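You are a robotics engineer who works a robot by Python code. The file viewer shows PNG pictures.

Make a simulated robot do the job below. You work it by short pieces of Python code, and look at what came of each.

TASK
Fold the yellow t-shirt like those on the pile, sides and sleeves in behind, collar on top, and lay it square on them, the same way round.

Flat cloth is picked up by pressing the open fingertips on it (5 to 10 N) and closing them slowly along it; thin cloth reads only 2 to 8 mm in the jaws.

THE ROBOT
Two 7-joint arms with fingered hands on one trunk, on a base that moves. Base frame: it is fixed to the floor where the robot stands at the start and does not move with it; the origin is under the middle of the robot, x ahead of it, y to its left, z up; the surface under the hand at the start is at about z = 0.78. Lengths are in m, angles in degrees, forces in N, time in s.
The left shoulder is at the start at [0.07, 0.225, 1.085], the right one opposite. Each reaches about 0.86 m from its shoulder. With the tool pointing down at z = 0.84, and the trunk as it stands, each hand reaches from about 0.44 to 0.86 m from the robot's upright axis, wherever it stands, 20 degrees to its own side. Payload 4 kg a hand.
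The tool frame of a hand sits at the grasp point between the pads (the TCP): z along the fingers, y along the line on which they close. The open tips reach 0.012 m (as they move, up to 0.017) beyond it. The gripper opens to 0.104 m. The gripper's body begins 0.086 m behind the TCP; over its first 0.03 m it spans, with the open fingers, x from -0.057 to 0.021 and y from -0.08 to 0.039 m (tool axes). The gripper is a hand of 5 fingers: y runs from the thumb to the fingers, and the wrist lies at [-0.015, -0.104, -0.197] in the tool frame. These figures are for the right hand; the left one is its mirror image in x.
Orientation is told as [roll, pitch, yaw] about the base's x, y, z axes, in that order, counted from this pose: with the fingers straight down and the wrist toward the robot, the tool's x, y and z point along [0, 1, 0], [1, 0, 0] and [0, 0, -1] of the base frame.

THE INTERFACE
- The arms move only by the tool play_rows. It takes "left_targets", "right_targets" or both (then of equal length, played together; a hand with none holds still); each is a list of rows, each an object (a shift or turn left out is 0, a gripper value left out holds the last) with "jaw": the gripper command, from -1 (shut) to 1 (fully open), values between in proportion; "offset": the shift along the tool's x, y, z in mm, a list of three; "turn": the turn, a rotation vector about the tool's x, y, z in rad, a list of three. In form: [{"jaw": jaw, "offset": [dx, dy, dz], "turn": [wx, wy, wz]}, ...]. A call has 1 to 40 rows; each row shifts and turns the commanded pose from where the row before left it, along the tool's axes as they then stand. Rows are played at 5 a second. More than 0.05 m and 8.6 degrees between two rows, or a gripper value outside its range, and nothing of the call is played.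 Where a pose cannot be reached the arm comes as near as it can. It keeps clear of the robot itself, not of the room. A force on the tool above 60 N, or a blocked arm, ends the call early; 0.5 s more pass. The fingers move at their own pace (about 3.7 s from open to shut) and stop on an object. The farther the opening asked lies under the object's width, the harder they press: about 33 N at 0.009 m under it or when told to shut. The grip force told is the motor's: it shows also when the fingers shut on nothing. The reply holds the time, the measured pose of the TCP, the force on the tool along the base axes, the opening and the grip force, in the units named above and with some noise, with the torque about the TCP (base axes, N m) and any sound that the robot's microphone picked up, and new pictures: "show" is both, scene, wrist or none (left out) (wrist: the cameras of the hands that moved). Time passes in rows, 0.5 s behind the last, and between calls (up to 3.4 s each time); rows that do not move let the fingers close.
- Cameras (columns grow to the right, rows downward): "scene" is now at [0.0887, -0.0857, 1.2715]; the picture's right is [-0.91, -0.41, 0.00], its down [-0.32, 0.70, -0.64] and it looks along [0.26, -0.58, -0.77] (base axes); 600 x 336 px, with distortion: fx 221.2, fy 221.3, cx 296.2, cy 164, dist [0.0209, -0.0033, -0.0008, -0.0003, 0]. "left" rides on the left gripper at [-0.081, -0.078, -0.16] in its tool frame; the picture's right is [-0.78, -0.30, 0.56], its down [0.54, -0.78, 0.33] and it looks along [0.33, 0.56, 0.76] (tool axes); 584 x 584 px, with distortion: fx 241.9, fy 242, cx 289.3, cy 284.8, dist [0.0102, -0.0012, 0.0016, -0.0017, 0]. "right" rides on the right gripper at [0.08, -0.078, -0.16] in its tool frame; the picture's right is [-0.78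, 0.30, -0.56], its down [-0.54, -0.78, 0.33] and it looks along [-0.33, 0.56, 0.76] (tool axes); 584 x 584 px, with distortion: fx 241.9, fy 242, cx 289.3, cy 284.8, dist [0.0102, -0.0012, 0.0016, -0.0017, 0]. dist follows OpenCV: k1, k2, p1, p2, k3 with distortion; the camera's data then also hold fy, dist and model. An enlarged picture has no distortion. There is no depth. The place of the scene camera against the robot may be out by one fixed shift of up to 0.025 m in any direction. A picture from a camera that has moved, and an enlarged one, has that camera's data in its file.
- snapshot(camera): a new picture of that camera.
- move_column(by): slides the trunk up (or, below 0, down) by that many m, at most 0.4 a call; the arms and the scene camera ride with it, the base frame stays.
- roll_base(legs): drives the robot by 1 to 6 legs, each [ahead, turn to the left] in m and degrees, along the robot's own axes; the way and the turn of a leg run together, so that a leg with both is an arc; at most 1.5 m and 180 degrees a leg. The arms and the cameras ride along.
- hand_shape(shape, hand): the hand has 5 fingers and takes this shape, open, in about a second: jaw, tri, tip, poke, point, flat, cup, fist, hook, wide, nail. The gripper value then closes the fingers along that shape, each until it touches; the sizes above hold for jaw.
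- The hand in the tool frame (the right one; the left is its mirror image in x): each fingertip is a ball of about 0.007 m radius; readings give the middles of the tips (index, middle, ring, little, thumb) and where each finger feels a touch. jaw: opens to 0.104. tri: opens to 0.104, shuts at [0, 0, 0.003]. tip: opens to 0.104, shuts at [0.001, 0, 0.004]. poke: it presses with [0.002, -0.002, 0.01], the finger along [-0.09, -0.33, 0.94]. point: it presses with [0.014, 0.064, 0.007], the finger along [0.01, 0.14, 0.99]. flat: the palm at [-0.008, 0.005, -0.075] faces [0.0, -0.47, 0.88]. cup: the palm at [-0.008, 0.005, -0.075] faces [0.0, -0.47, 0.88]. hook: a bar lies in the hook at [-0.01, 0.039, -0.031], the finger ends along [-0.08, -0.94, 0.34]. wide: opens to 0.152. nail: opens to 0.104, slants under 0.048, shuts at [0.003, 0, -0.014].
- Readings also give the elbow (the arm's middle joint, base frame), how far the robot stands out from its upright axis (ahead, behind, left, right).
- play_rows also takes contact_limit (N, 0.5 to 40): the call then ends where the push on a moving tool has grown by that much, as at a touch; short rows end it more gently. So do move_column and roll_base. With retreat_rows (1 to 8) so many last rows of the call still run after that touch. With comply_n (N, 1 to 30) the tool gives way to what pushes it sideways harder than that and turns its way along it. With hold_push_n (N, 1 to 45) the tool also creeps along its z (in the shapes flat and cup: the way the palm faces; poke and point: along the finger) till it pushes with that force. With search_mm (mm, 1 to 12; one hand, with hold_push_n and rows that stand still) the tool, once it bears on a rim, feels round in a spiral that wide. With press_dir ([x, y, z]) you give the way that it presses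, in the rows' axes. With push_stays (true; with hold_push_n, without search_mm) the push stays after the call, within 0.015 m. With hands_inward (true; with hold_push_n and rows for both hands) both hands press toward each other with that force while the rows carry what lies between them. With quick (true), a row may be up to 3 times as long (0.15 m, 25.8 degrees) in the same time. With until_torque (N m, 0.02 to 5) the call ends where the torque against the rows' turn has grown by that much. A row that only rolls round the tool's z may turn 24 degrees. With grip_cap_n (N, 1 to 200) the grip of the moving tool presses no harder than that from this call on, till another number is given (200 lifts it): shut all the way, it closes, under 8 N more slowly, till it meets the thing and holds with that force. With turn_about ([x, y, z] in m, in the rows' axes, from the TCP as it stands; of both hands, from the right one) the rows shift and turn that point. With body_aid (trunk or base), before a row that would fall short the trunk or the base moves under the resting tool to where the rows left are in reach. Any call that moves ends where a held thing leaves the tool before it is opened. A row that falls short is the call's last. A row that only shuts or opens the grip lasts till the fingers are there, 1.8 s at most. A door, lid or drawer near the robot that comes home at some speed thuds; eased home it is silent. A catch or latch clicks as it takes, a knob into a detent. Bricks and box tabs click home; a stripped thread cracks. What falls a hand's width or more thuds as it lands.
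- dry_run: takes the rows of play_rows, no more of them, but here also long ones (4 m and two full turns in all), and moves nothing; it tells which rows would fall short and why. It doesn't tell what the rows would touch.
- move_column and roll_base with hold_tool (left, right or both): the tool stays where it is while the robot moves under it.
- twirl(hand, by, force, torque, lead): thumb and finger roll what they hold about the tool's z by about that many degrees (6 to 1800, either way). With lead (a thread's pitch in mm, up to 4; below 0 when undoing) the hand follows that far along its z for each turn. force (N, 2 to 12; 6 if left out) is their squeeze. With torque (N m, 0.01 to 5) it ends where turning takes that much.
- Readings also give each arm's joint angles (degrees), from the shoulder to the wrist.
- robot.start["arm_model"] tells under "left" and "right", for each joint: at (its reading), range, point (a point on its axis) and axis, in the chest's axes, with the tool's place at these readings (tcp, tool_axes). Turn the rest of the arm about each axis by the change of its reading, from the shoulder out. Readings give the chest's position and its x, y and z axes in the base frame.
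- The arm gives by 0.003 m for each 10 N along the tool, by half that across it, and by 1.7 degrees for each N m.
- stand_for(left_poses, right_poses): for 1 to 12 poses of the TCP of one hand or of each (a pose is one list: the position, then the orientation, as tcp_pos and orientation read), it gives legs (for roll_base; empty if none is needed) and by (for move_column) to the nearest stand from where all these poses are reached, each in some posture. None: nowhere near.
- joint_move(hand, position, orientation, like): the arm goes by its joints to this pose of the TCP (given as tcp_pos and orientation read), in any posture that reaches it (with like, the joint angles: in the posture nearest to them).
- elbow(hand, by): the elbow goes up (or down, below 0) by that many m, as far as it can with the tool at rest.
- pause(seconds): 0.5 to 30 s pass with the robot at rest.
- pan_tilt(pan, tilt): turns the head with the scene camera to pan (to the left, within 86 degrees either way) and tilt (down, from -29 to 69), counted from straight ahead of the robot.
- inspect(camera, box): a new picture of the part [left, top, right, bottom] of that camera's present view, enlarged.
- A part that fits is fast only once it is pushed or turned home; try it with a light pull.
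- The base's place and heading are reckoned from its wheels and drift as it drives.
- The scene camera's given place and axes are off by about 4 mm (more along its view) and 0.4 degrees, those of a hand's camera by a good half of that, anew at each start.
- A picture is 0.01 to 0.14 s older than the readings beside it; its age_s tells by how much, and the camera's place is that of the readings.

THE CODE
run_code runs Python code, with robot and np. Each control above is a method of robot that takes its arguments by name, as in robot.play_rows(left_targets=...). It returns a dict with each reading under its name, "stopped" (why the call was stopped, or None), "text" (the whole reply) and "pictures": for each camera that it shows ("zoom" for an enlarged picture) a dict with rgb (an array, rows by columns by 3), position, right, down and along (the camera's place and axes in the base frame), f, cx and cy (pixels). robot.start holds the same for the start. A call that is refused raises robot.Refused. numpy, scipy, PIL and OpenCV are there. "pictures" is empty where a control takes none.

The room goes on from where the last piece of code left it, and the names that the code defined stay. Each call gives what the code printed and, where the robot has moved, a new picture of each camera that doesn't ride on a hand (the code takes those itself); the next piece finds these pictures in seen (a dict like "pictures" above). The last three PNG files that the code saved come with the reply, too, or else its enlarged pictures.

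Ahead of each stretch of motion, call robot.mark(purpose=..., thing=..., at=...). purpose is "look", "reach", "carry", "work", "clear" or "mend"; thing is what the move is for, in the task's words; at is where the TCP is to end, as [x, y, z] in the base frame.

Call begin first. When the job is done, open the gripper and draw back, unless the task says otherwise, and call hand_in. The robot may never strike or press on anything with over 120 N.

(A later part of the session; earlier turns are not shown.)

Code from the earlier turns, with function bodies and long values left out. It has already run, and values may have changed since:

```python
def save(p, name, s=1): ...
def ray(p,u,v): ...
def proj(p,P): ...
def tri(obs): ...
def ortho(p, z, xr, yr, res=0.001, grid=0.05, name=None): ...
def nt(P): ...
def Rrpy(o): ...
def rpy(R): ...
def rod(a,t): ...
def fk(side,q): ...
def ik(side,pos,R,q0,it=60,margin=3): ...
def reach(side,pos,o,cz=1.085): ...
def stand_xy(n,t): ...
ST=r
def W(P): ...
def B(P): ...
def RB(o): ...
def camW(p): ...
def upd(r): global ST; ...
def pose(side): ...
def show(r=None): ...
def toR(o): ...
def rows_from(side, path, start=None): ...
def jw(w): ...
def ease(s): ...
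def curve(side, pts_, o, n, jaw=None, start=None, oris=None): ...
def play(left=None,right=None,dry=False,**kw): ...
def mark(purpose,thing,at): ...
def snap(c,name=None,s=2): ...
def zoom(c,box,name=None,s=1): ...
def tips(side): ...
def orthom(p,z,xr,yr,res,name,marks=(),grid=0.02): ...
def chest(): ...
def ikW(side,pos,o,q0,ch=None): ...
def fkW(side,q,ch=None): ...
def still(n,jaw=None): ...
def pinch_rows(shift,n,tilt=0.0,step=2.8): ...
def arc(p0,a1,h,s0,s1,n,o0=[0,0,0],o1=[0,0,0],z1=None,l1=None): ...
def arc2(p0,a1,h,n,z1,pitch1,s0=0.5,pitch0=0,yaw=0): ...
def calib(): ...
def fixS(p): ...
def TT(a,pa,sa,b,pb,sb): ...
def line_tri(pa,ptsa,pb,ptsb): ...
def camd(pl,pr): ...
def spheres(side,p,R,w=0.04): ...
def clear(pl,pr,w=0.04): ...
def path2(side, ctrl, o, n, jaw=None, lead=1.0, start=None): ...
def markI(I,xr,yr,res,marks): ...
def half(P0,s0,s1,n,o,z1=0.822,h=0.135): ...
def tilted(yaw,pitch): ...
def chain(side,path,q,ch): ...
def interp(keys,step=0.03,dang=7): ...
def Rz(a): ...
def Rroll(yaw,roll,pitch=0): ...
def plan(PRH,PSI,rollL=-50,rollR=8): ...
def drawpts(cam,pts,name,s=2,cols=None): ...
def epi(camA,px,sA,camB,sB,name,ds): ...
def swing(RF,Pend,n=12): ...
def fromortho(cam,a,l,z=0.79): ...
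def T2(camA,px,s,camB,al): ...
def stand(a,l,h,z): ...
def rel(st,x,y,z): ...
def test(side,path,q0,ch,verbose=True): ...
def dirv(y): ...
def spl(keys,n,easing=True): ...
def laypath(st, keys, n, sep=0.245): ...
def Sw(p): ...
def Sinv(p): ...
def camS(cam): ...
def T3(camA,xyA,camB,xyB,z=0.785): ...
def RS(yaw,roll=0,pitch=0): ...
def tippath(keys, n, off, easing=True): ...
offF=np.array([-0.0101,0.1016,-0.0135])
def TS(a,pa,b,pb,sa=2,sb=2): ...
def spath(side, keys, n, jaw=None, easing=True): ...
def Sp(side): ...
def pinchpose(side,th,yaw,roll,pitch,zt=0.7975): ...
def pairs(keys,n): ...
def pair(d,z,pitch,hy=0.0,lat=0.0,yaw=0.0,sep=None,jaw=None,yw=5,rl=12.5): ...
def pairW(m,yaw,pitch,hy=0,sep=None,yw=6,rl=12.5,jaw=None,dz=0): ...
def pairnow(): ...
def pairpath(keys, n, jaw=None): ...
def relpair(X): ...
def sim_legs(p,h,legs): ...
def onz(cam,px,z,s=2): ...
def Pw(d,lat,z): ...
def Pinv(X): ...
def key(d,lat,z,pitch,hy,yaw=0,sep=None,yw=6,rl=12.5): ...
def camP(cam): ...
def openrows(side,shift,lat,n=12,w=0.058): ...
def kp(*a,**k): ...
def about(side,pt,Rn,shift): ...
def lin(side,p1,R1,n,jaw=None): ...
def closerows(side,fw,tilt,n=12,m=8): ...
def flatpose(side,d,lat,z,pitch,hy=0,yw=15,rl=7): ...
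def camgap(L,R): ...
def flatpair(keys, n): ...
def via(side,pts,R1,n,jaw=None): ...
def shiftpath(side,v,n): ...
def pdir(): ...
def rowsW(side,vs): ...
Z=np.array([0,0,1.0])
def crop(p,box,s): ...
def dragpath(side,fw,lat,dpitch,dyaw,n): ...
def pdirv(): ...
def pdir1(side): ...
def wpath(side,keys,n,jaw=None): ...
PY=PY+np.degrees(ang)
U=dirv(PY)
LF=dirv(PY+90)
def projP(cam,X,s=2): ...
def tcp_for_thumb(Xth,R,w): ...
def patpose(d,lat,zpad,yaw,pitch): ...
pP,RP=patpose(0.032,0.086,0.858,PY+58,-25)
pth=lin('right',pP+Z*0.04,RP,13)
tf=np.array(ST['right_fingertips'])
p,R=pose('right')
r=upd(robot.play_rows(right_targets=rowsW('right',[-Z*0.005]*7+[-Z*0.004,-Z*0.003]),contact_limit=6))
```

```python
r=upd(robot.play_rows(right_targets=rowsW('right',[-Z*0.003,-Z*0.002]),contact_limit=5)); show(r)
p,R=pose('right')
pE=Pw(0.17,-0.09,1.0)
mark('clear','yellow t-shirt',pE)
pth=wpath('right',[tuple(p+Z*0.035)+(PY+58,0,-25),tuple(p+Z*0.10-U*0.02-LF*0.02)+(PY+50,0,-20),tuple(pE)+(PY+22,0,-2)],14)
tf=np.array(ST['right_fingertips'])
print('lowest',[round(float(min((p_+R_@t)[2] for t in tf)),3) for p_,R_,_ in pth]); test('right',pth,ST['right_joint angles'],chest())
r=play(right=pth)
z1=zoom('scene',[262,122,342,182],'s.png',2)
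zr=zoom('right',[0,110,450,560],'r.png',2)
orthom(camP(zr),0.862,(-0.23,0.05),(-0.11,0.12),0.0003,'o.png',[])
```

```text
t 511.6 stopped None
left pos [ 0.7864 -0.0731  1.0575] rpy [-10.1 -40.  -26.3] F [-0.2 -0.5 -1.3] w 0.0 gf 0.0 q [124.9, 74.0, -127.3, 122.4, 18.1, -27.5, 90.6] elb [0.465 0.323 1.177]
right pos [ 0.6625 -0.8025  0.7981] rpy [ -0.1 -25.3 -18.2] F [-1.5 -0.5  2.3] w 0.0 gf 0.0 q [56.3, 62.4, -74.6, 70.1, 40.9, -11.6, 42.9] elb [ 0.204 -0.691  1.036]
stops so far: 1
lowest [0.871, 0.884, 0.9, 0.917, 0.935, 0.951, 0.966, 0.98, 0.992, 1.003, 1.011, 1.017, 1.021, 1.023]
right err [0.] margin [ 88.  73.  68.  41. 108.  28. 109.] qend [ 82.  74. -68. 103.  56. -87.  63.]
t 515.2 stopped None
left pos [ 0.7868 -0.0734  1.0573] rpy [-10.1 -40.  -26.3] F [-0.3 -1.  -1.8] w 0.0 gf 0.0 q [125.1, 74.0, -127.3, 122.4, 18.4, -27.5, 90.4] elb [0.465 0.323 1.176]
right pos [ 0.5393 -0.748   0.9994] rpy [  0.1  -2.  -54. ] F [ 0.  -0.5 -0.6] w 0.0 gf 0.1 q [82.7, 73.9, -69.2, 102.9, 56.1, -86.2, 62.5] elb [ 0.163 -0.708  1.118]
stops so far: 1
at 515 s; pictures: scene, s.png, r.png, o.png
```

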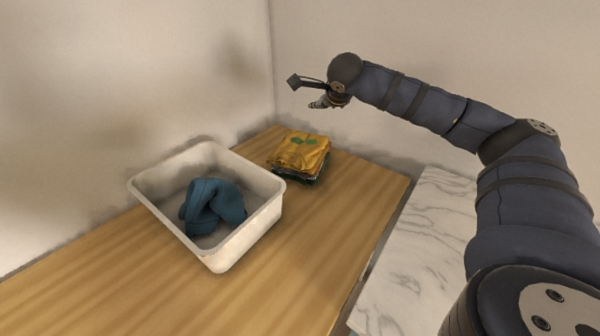

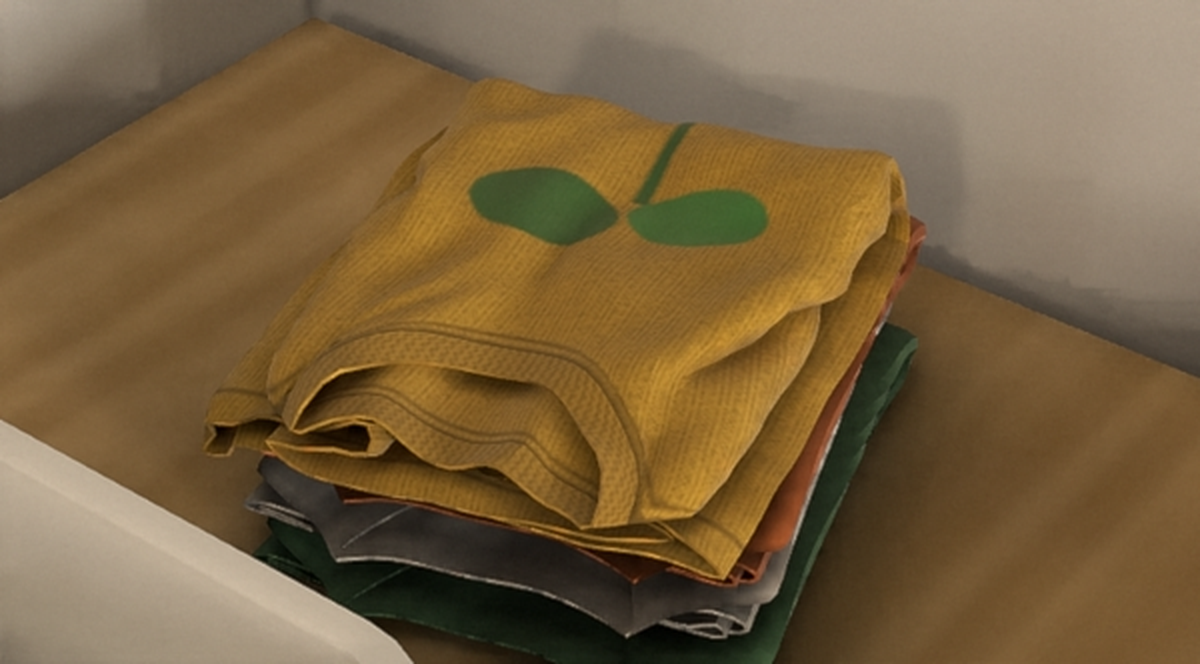

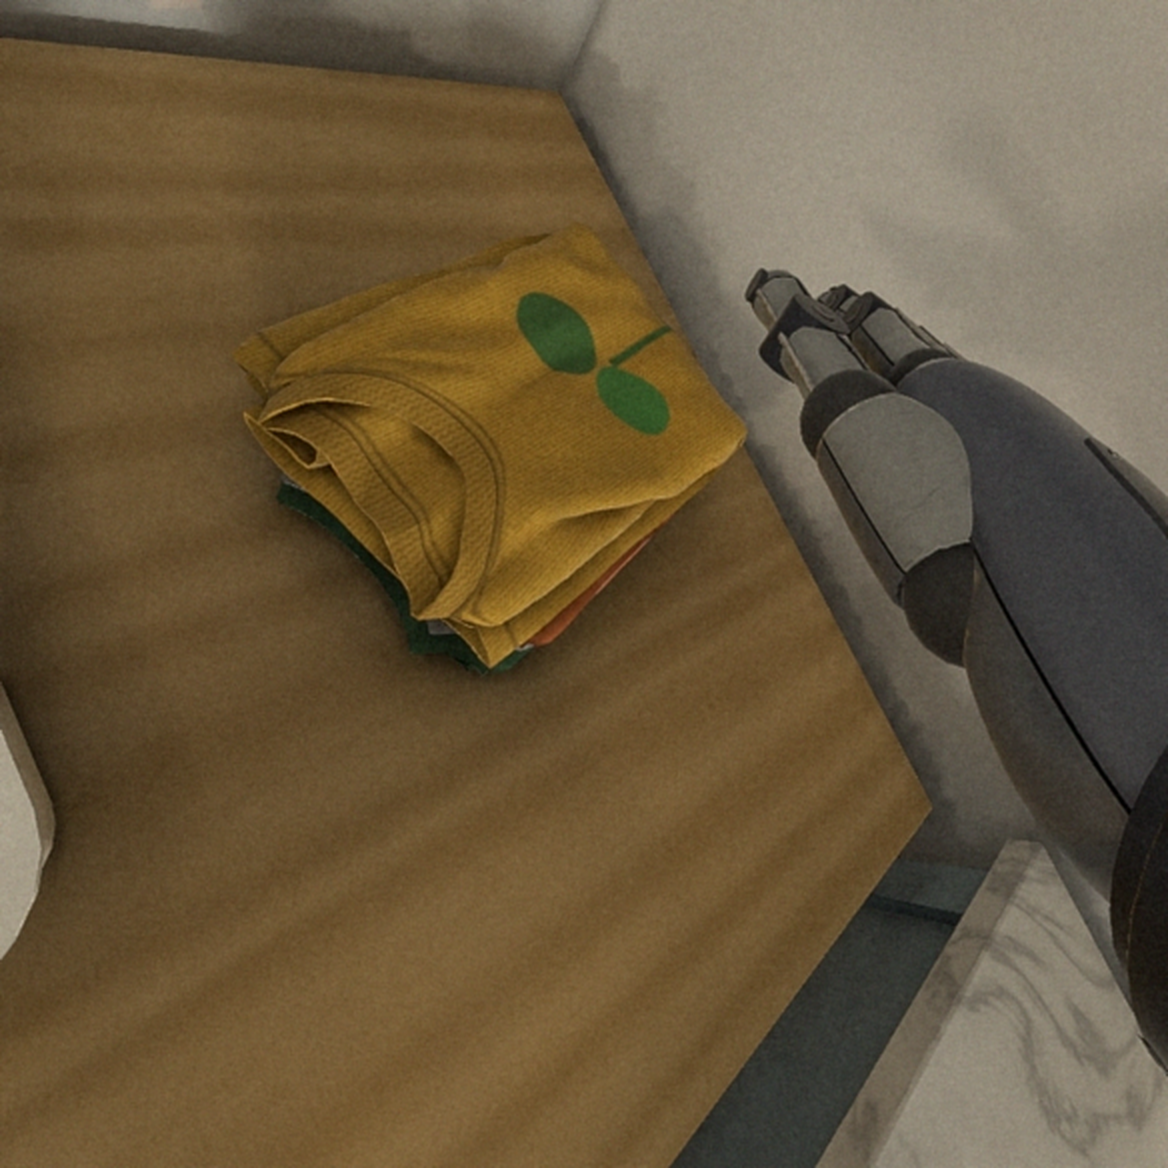

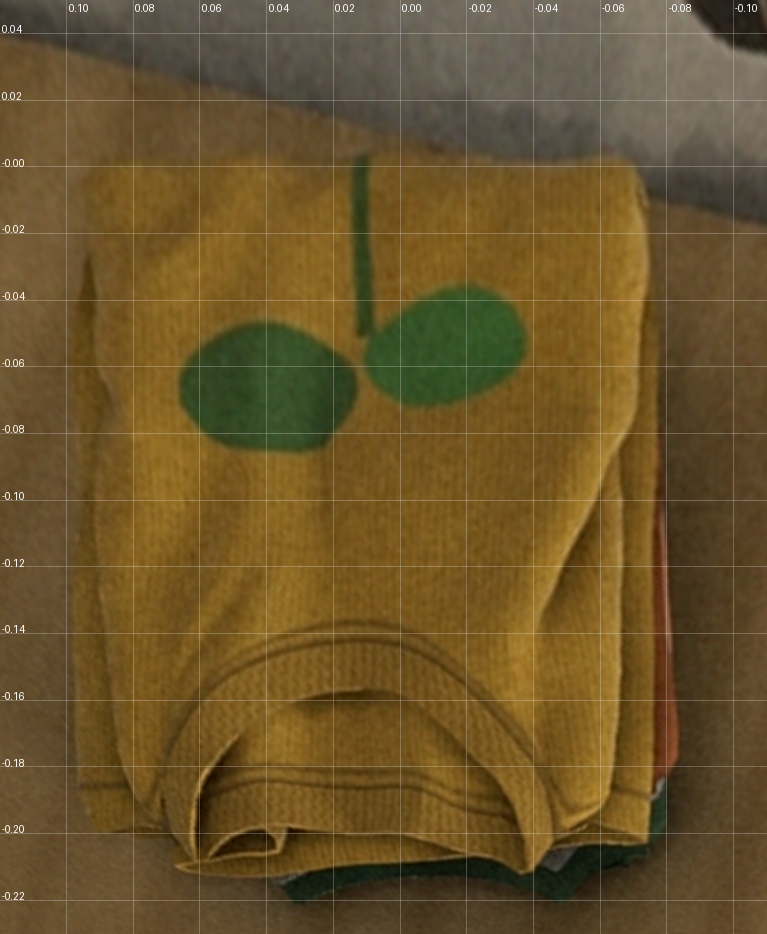

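```python
p,R=pose('right')
pE=p+np.array([-0.07,0.08,0.04])
mark('clear','yellow t-shirt',pE)
pth=lin('right',pE,Rroll(PY+40,0,-8),7,1.0); test('right',pth,ST['right_joint angles'],chest())
r=play(right=pth)
z1=zoom('scene',[262,122,342,182],'s.png',2)
zr=zoom('right',[0,0,584,584],'r.png',2)
orthom(camP(zr),0.86,(-0.25,0.05),(-0.13,0.14),0.0003,'o.png',[])
```

```text
right err [0.] margin [ 85.  57.  78.  16.  99.  29. 110.] qend [ 85.  90. -65. 128.  65. -81.  57.]
t 517.0 stopped None
left pos [ 0.7868 -0.0734  1.0573] rpy [-10.1 -40.  -26.3] F [-0.2 -0.7 -1.5] w 0.0 gf 0.0 q [125.1, 74.0, -127.3, 122.4, 18.4, -27.5, 90.4] elb [0.465 0.323 1.176]
right pos [ 0.4701 -0.6679  1.0395] rpy [ -0.1  -7.8 -36.4] F [-0.3 -1.8 -1.3] w 0.0 gf 0.1 q [83.8, 89.2, -63.6, 127.5, 64.7, -81.3, 56.6] elb [ 0.075 -0.699  1.131]
stops so far: 1
at 517 s; pictures: scene, s.png, r.png, o.png
```

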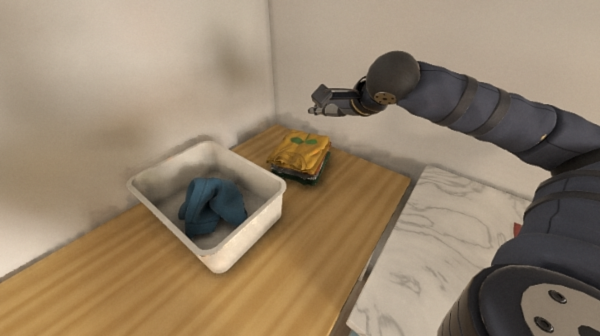

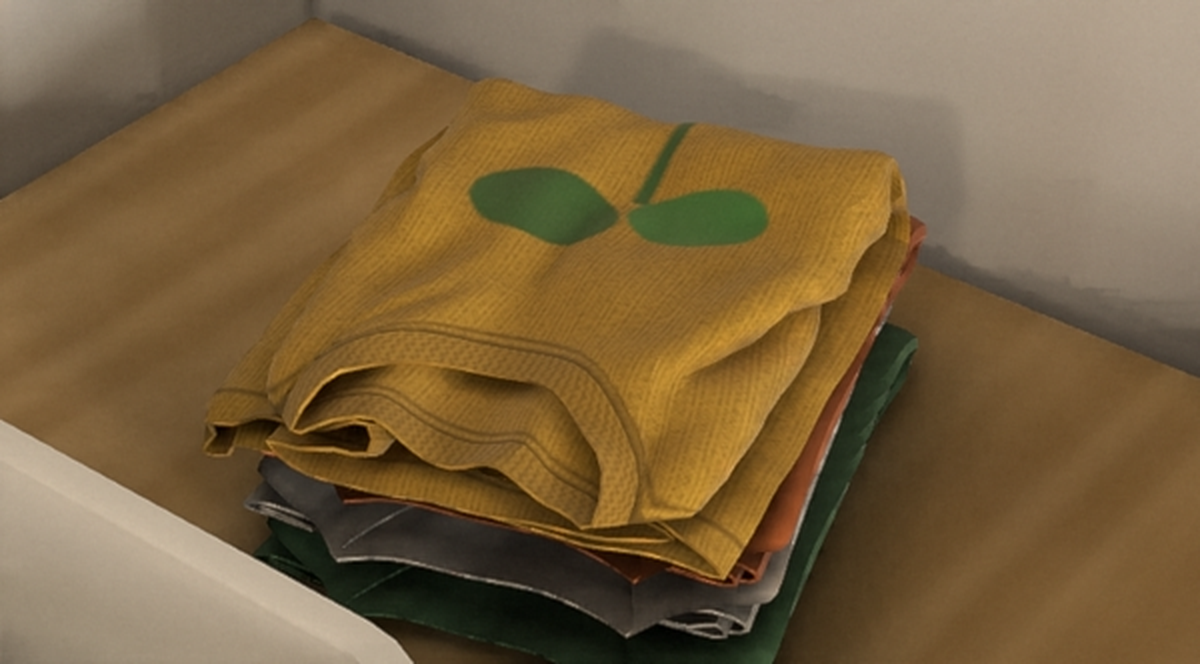

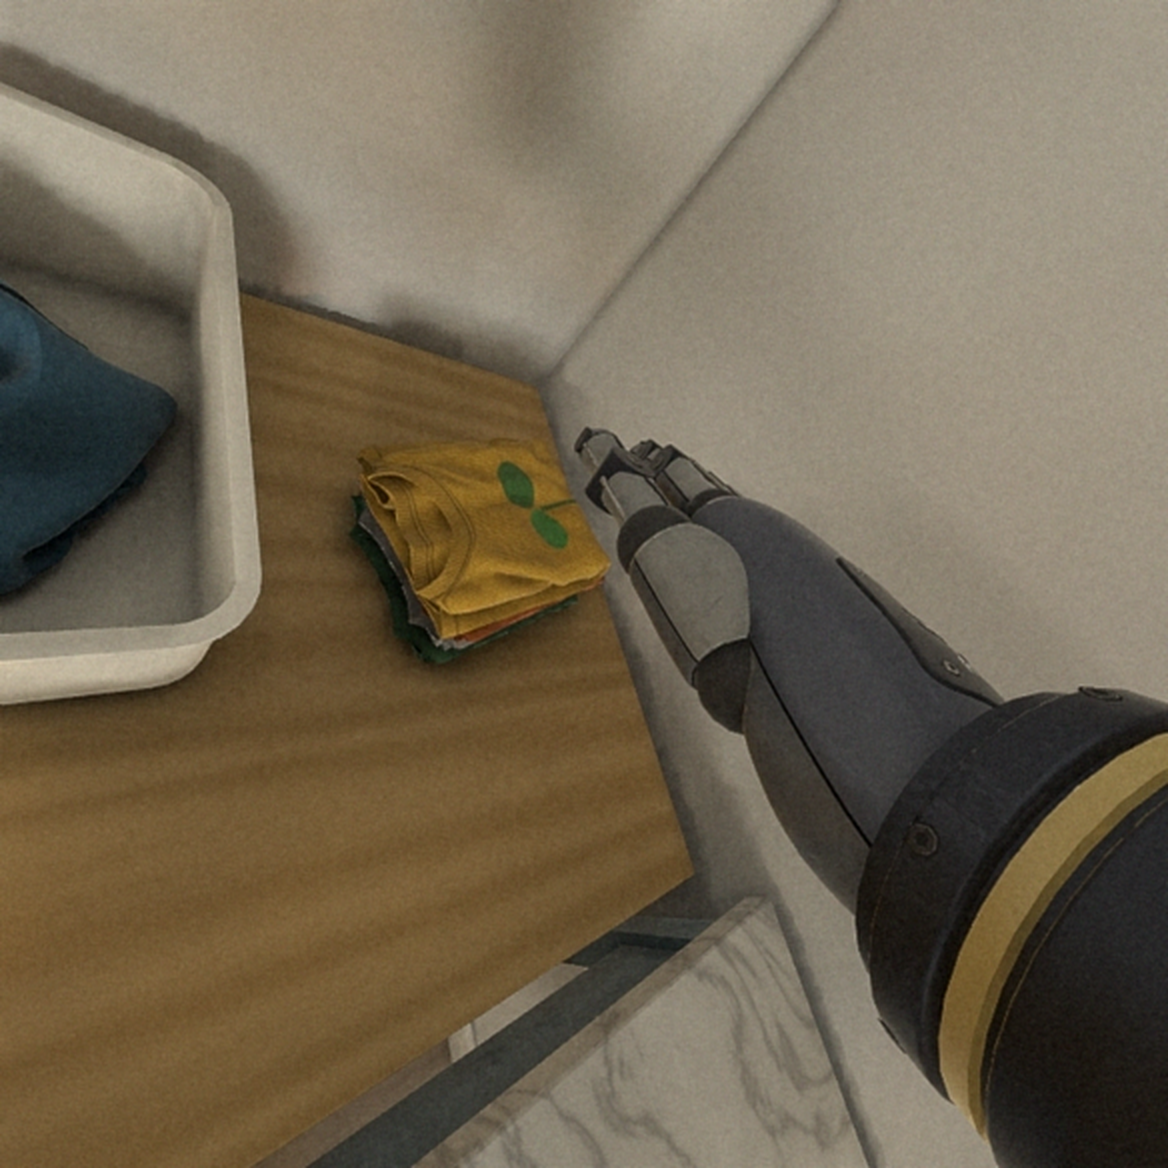

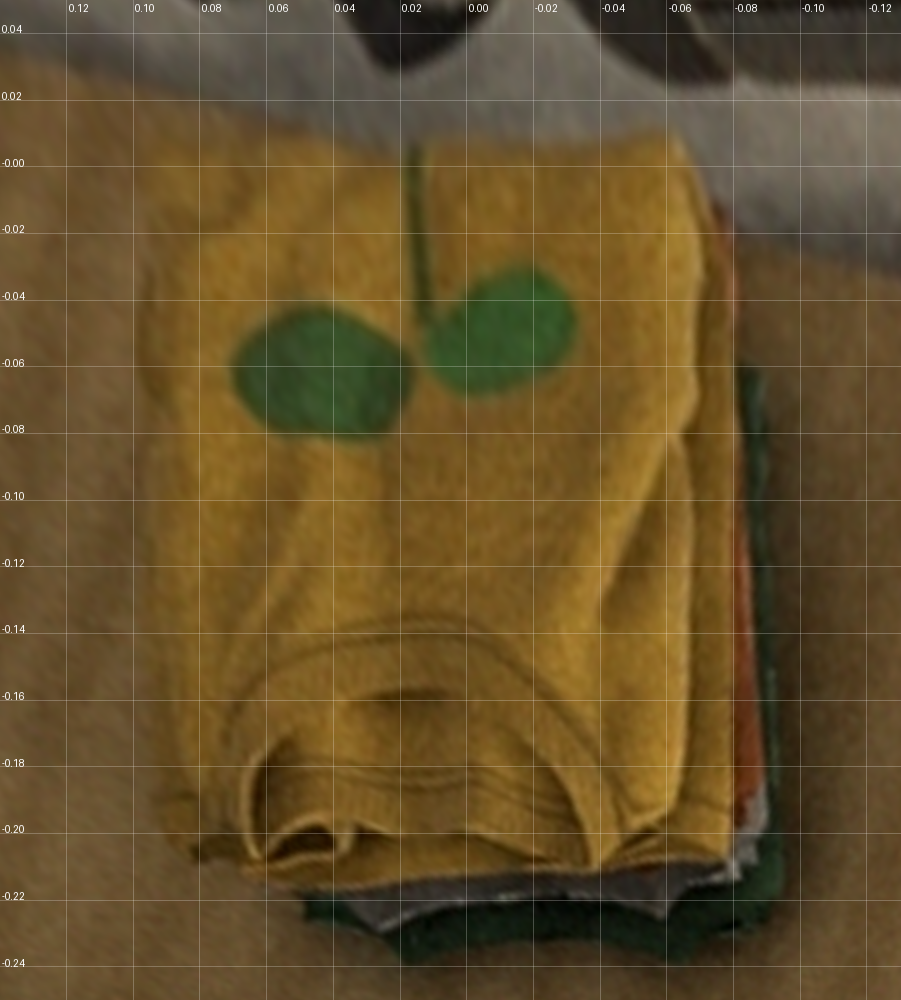

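Request:
hand_in()

```text
Handed in.
```

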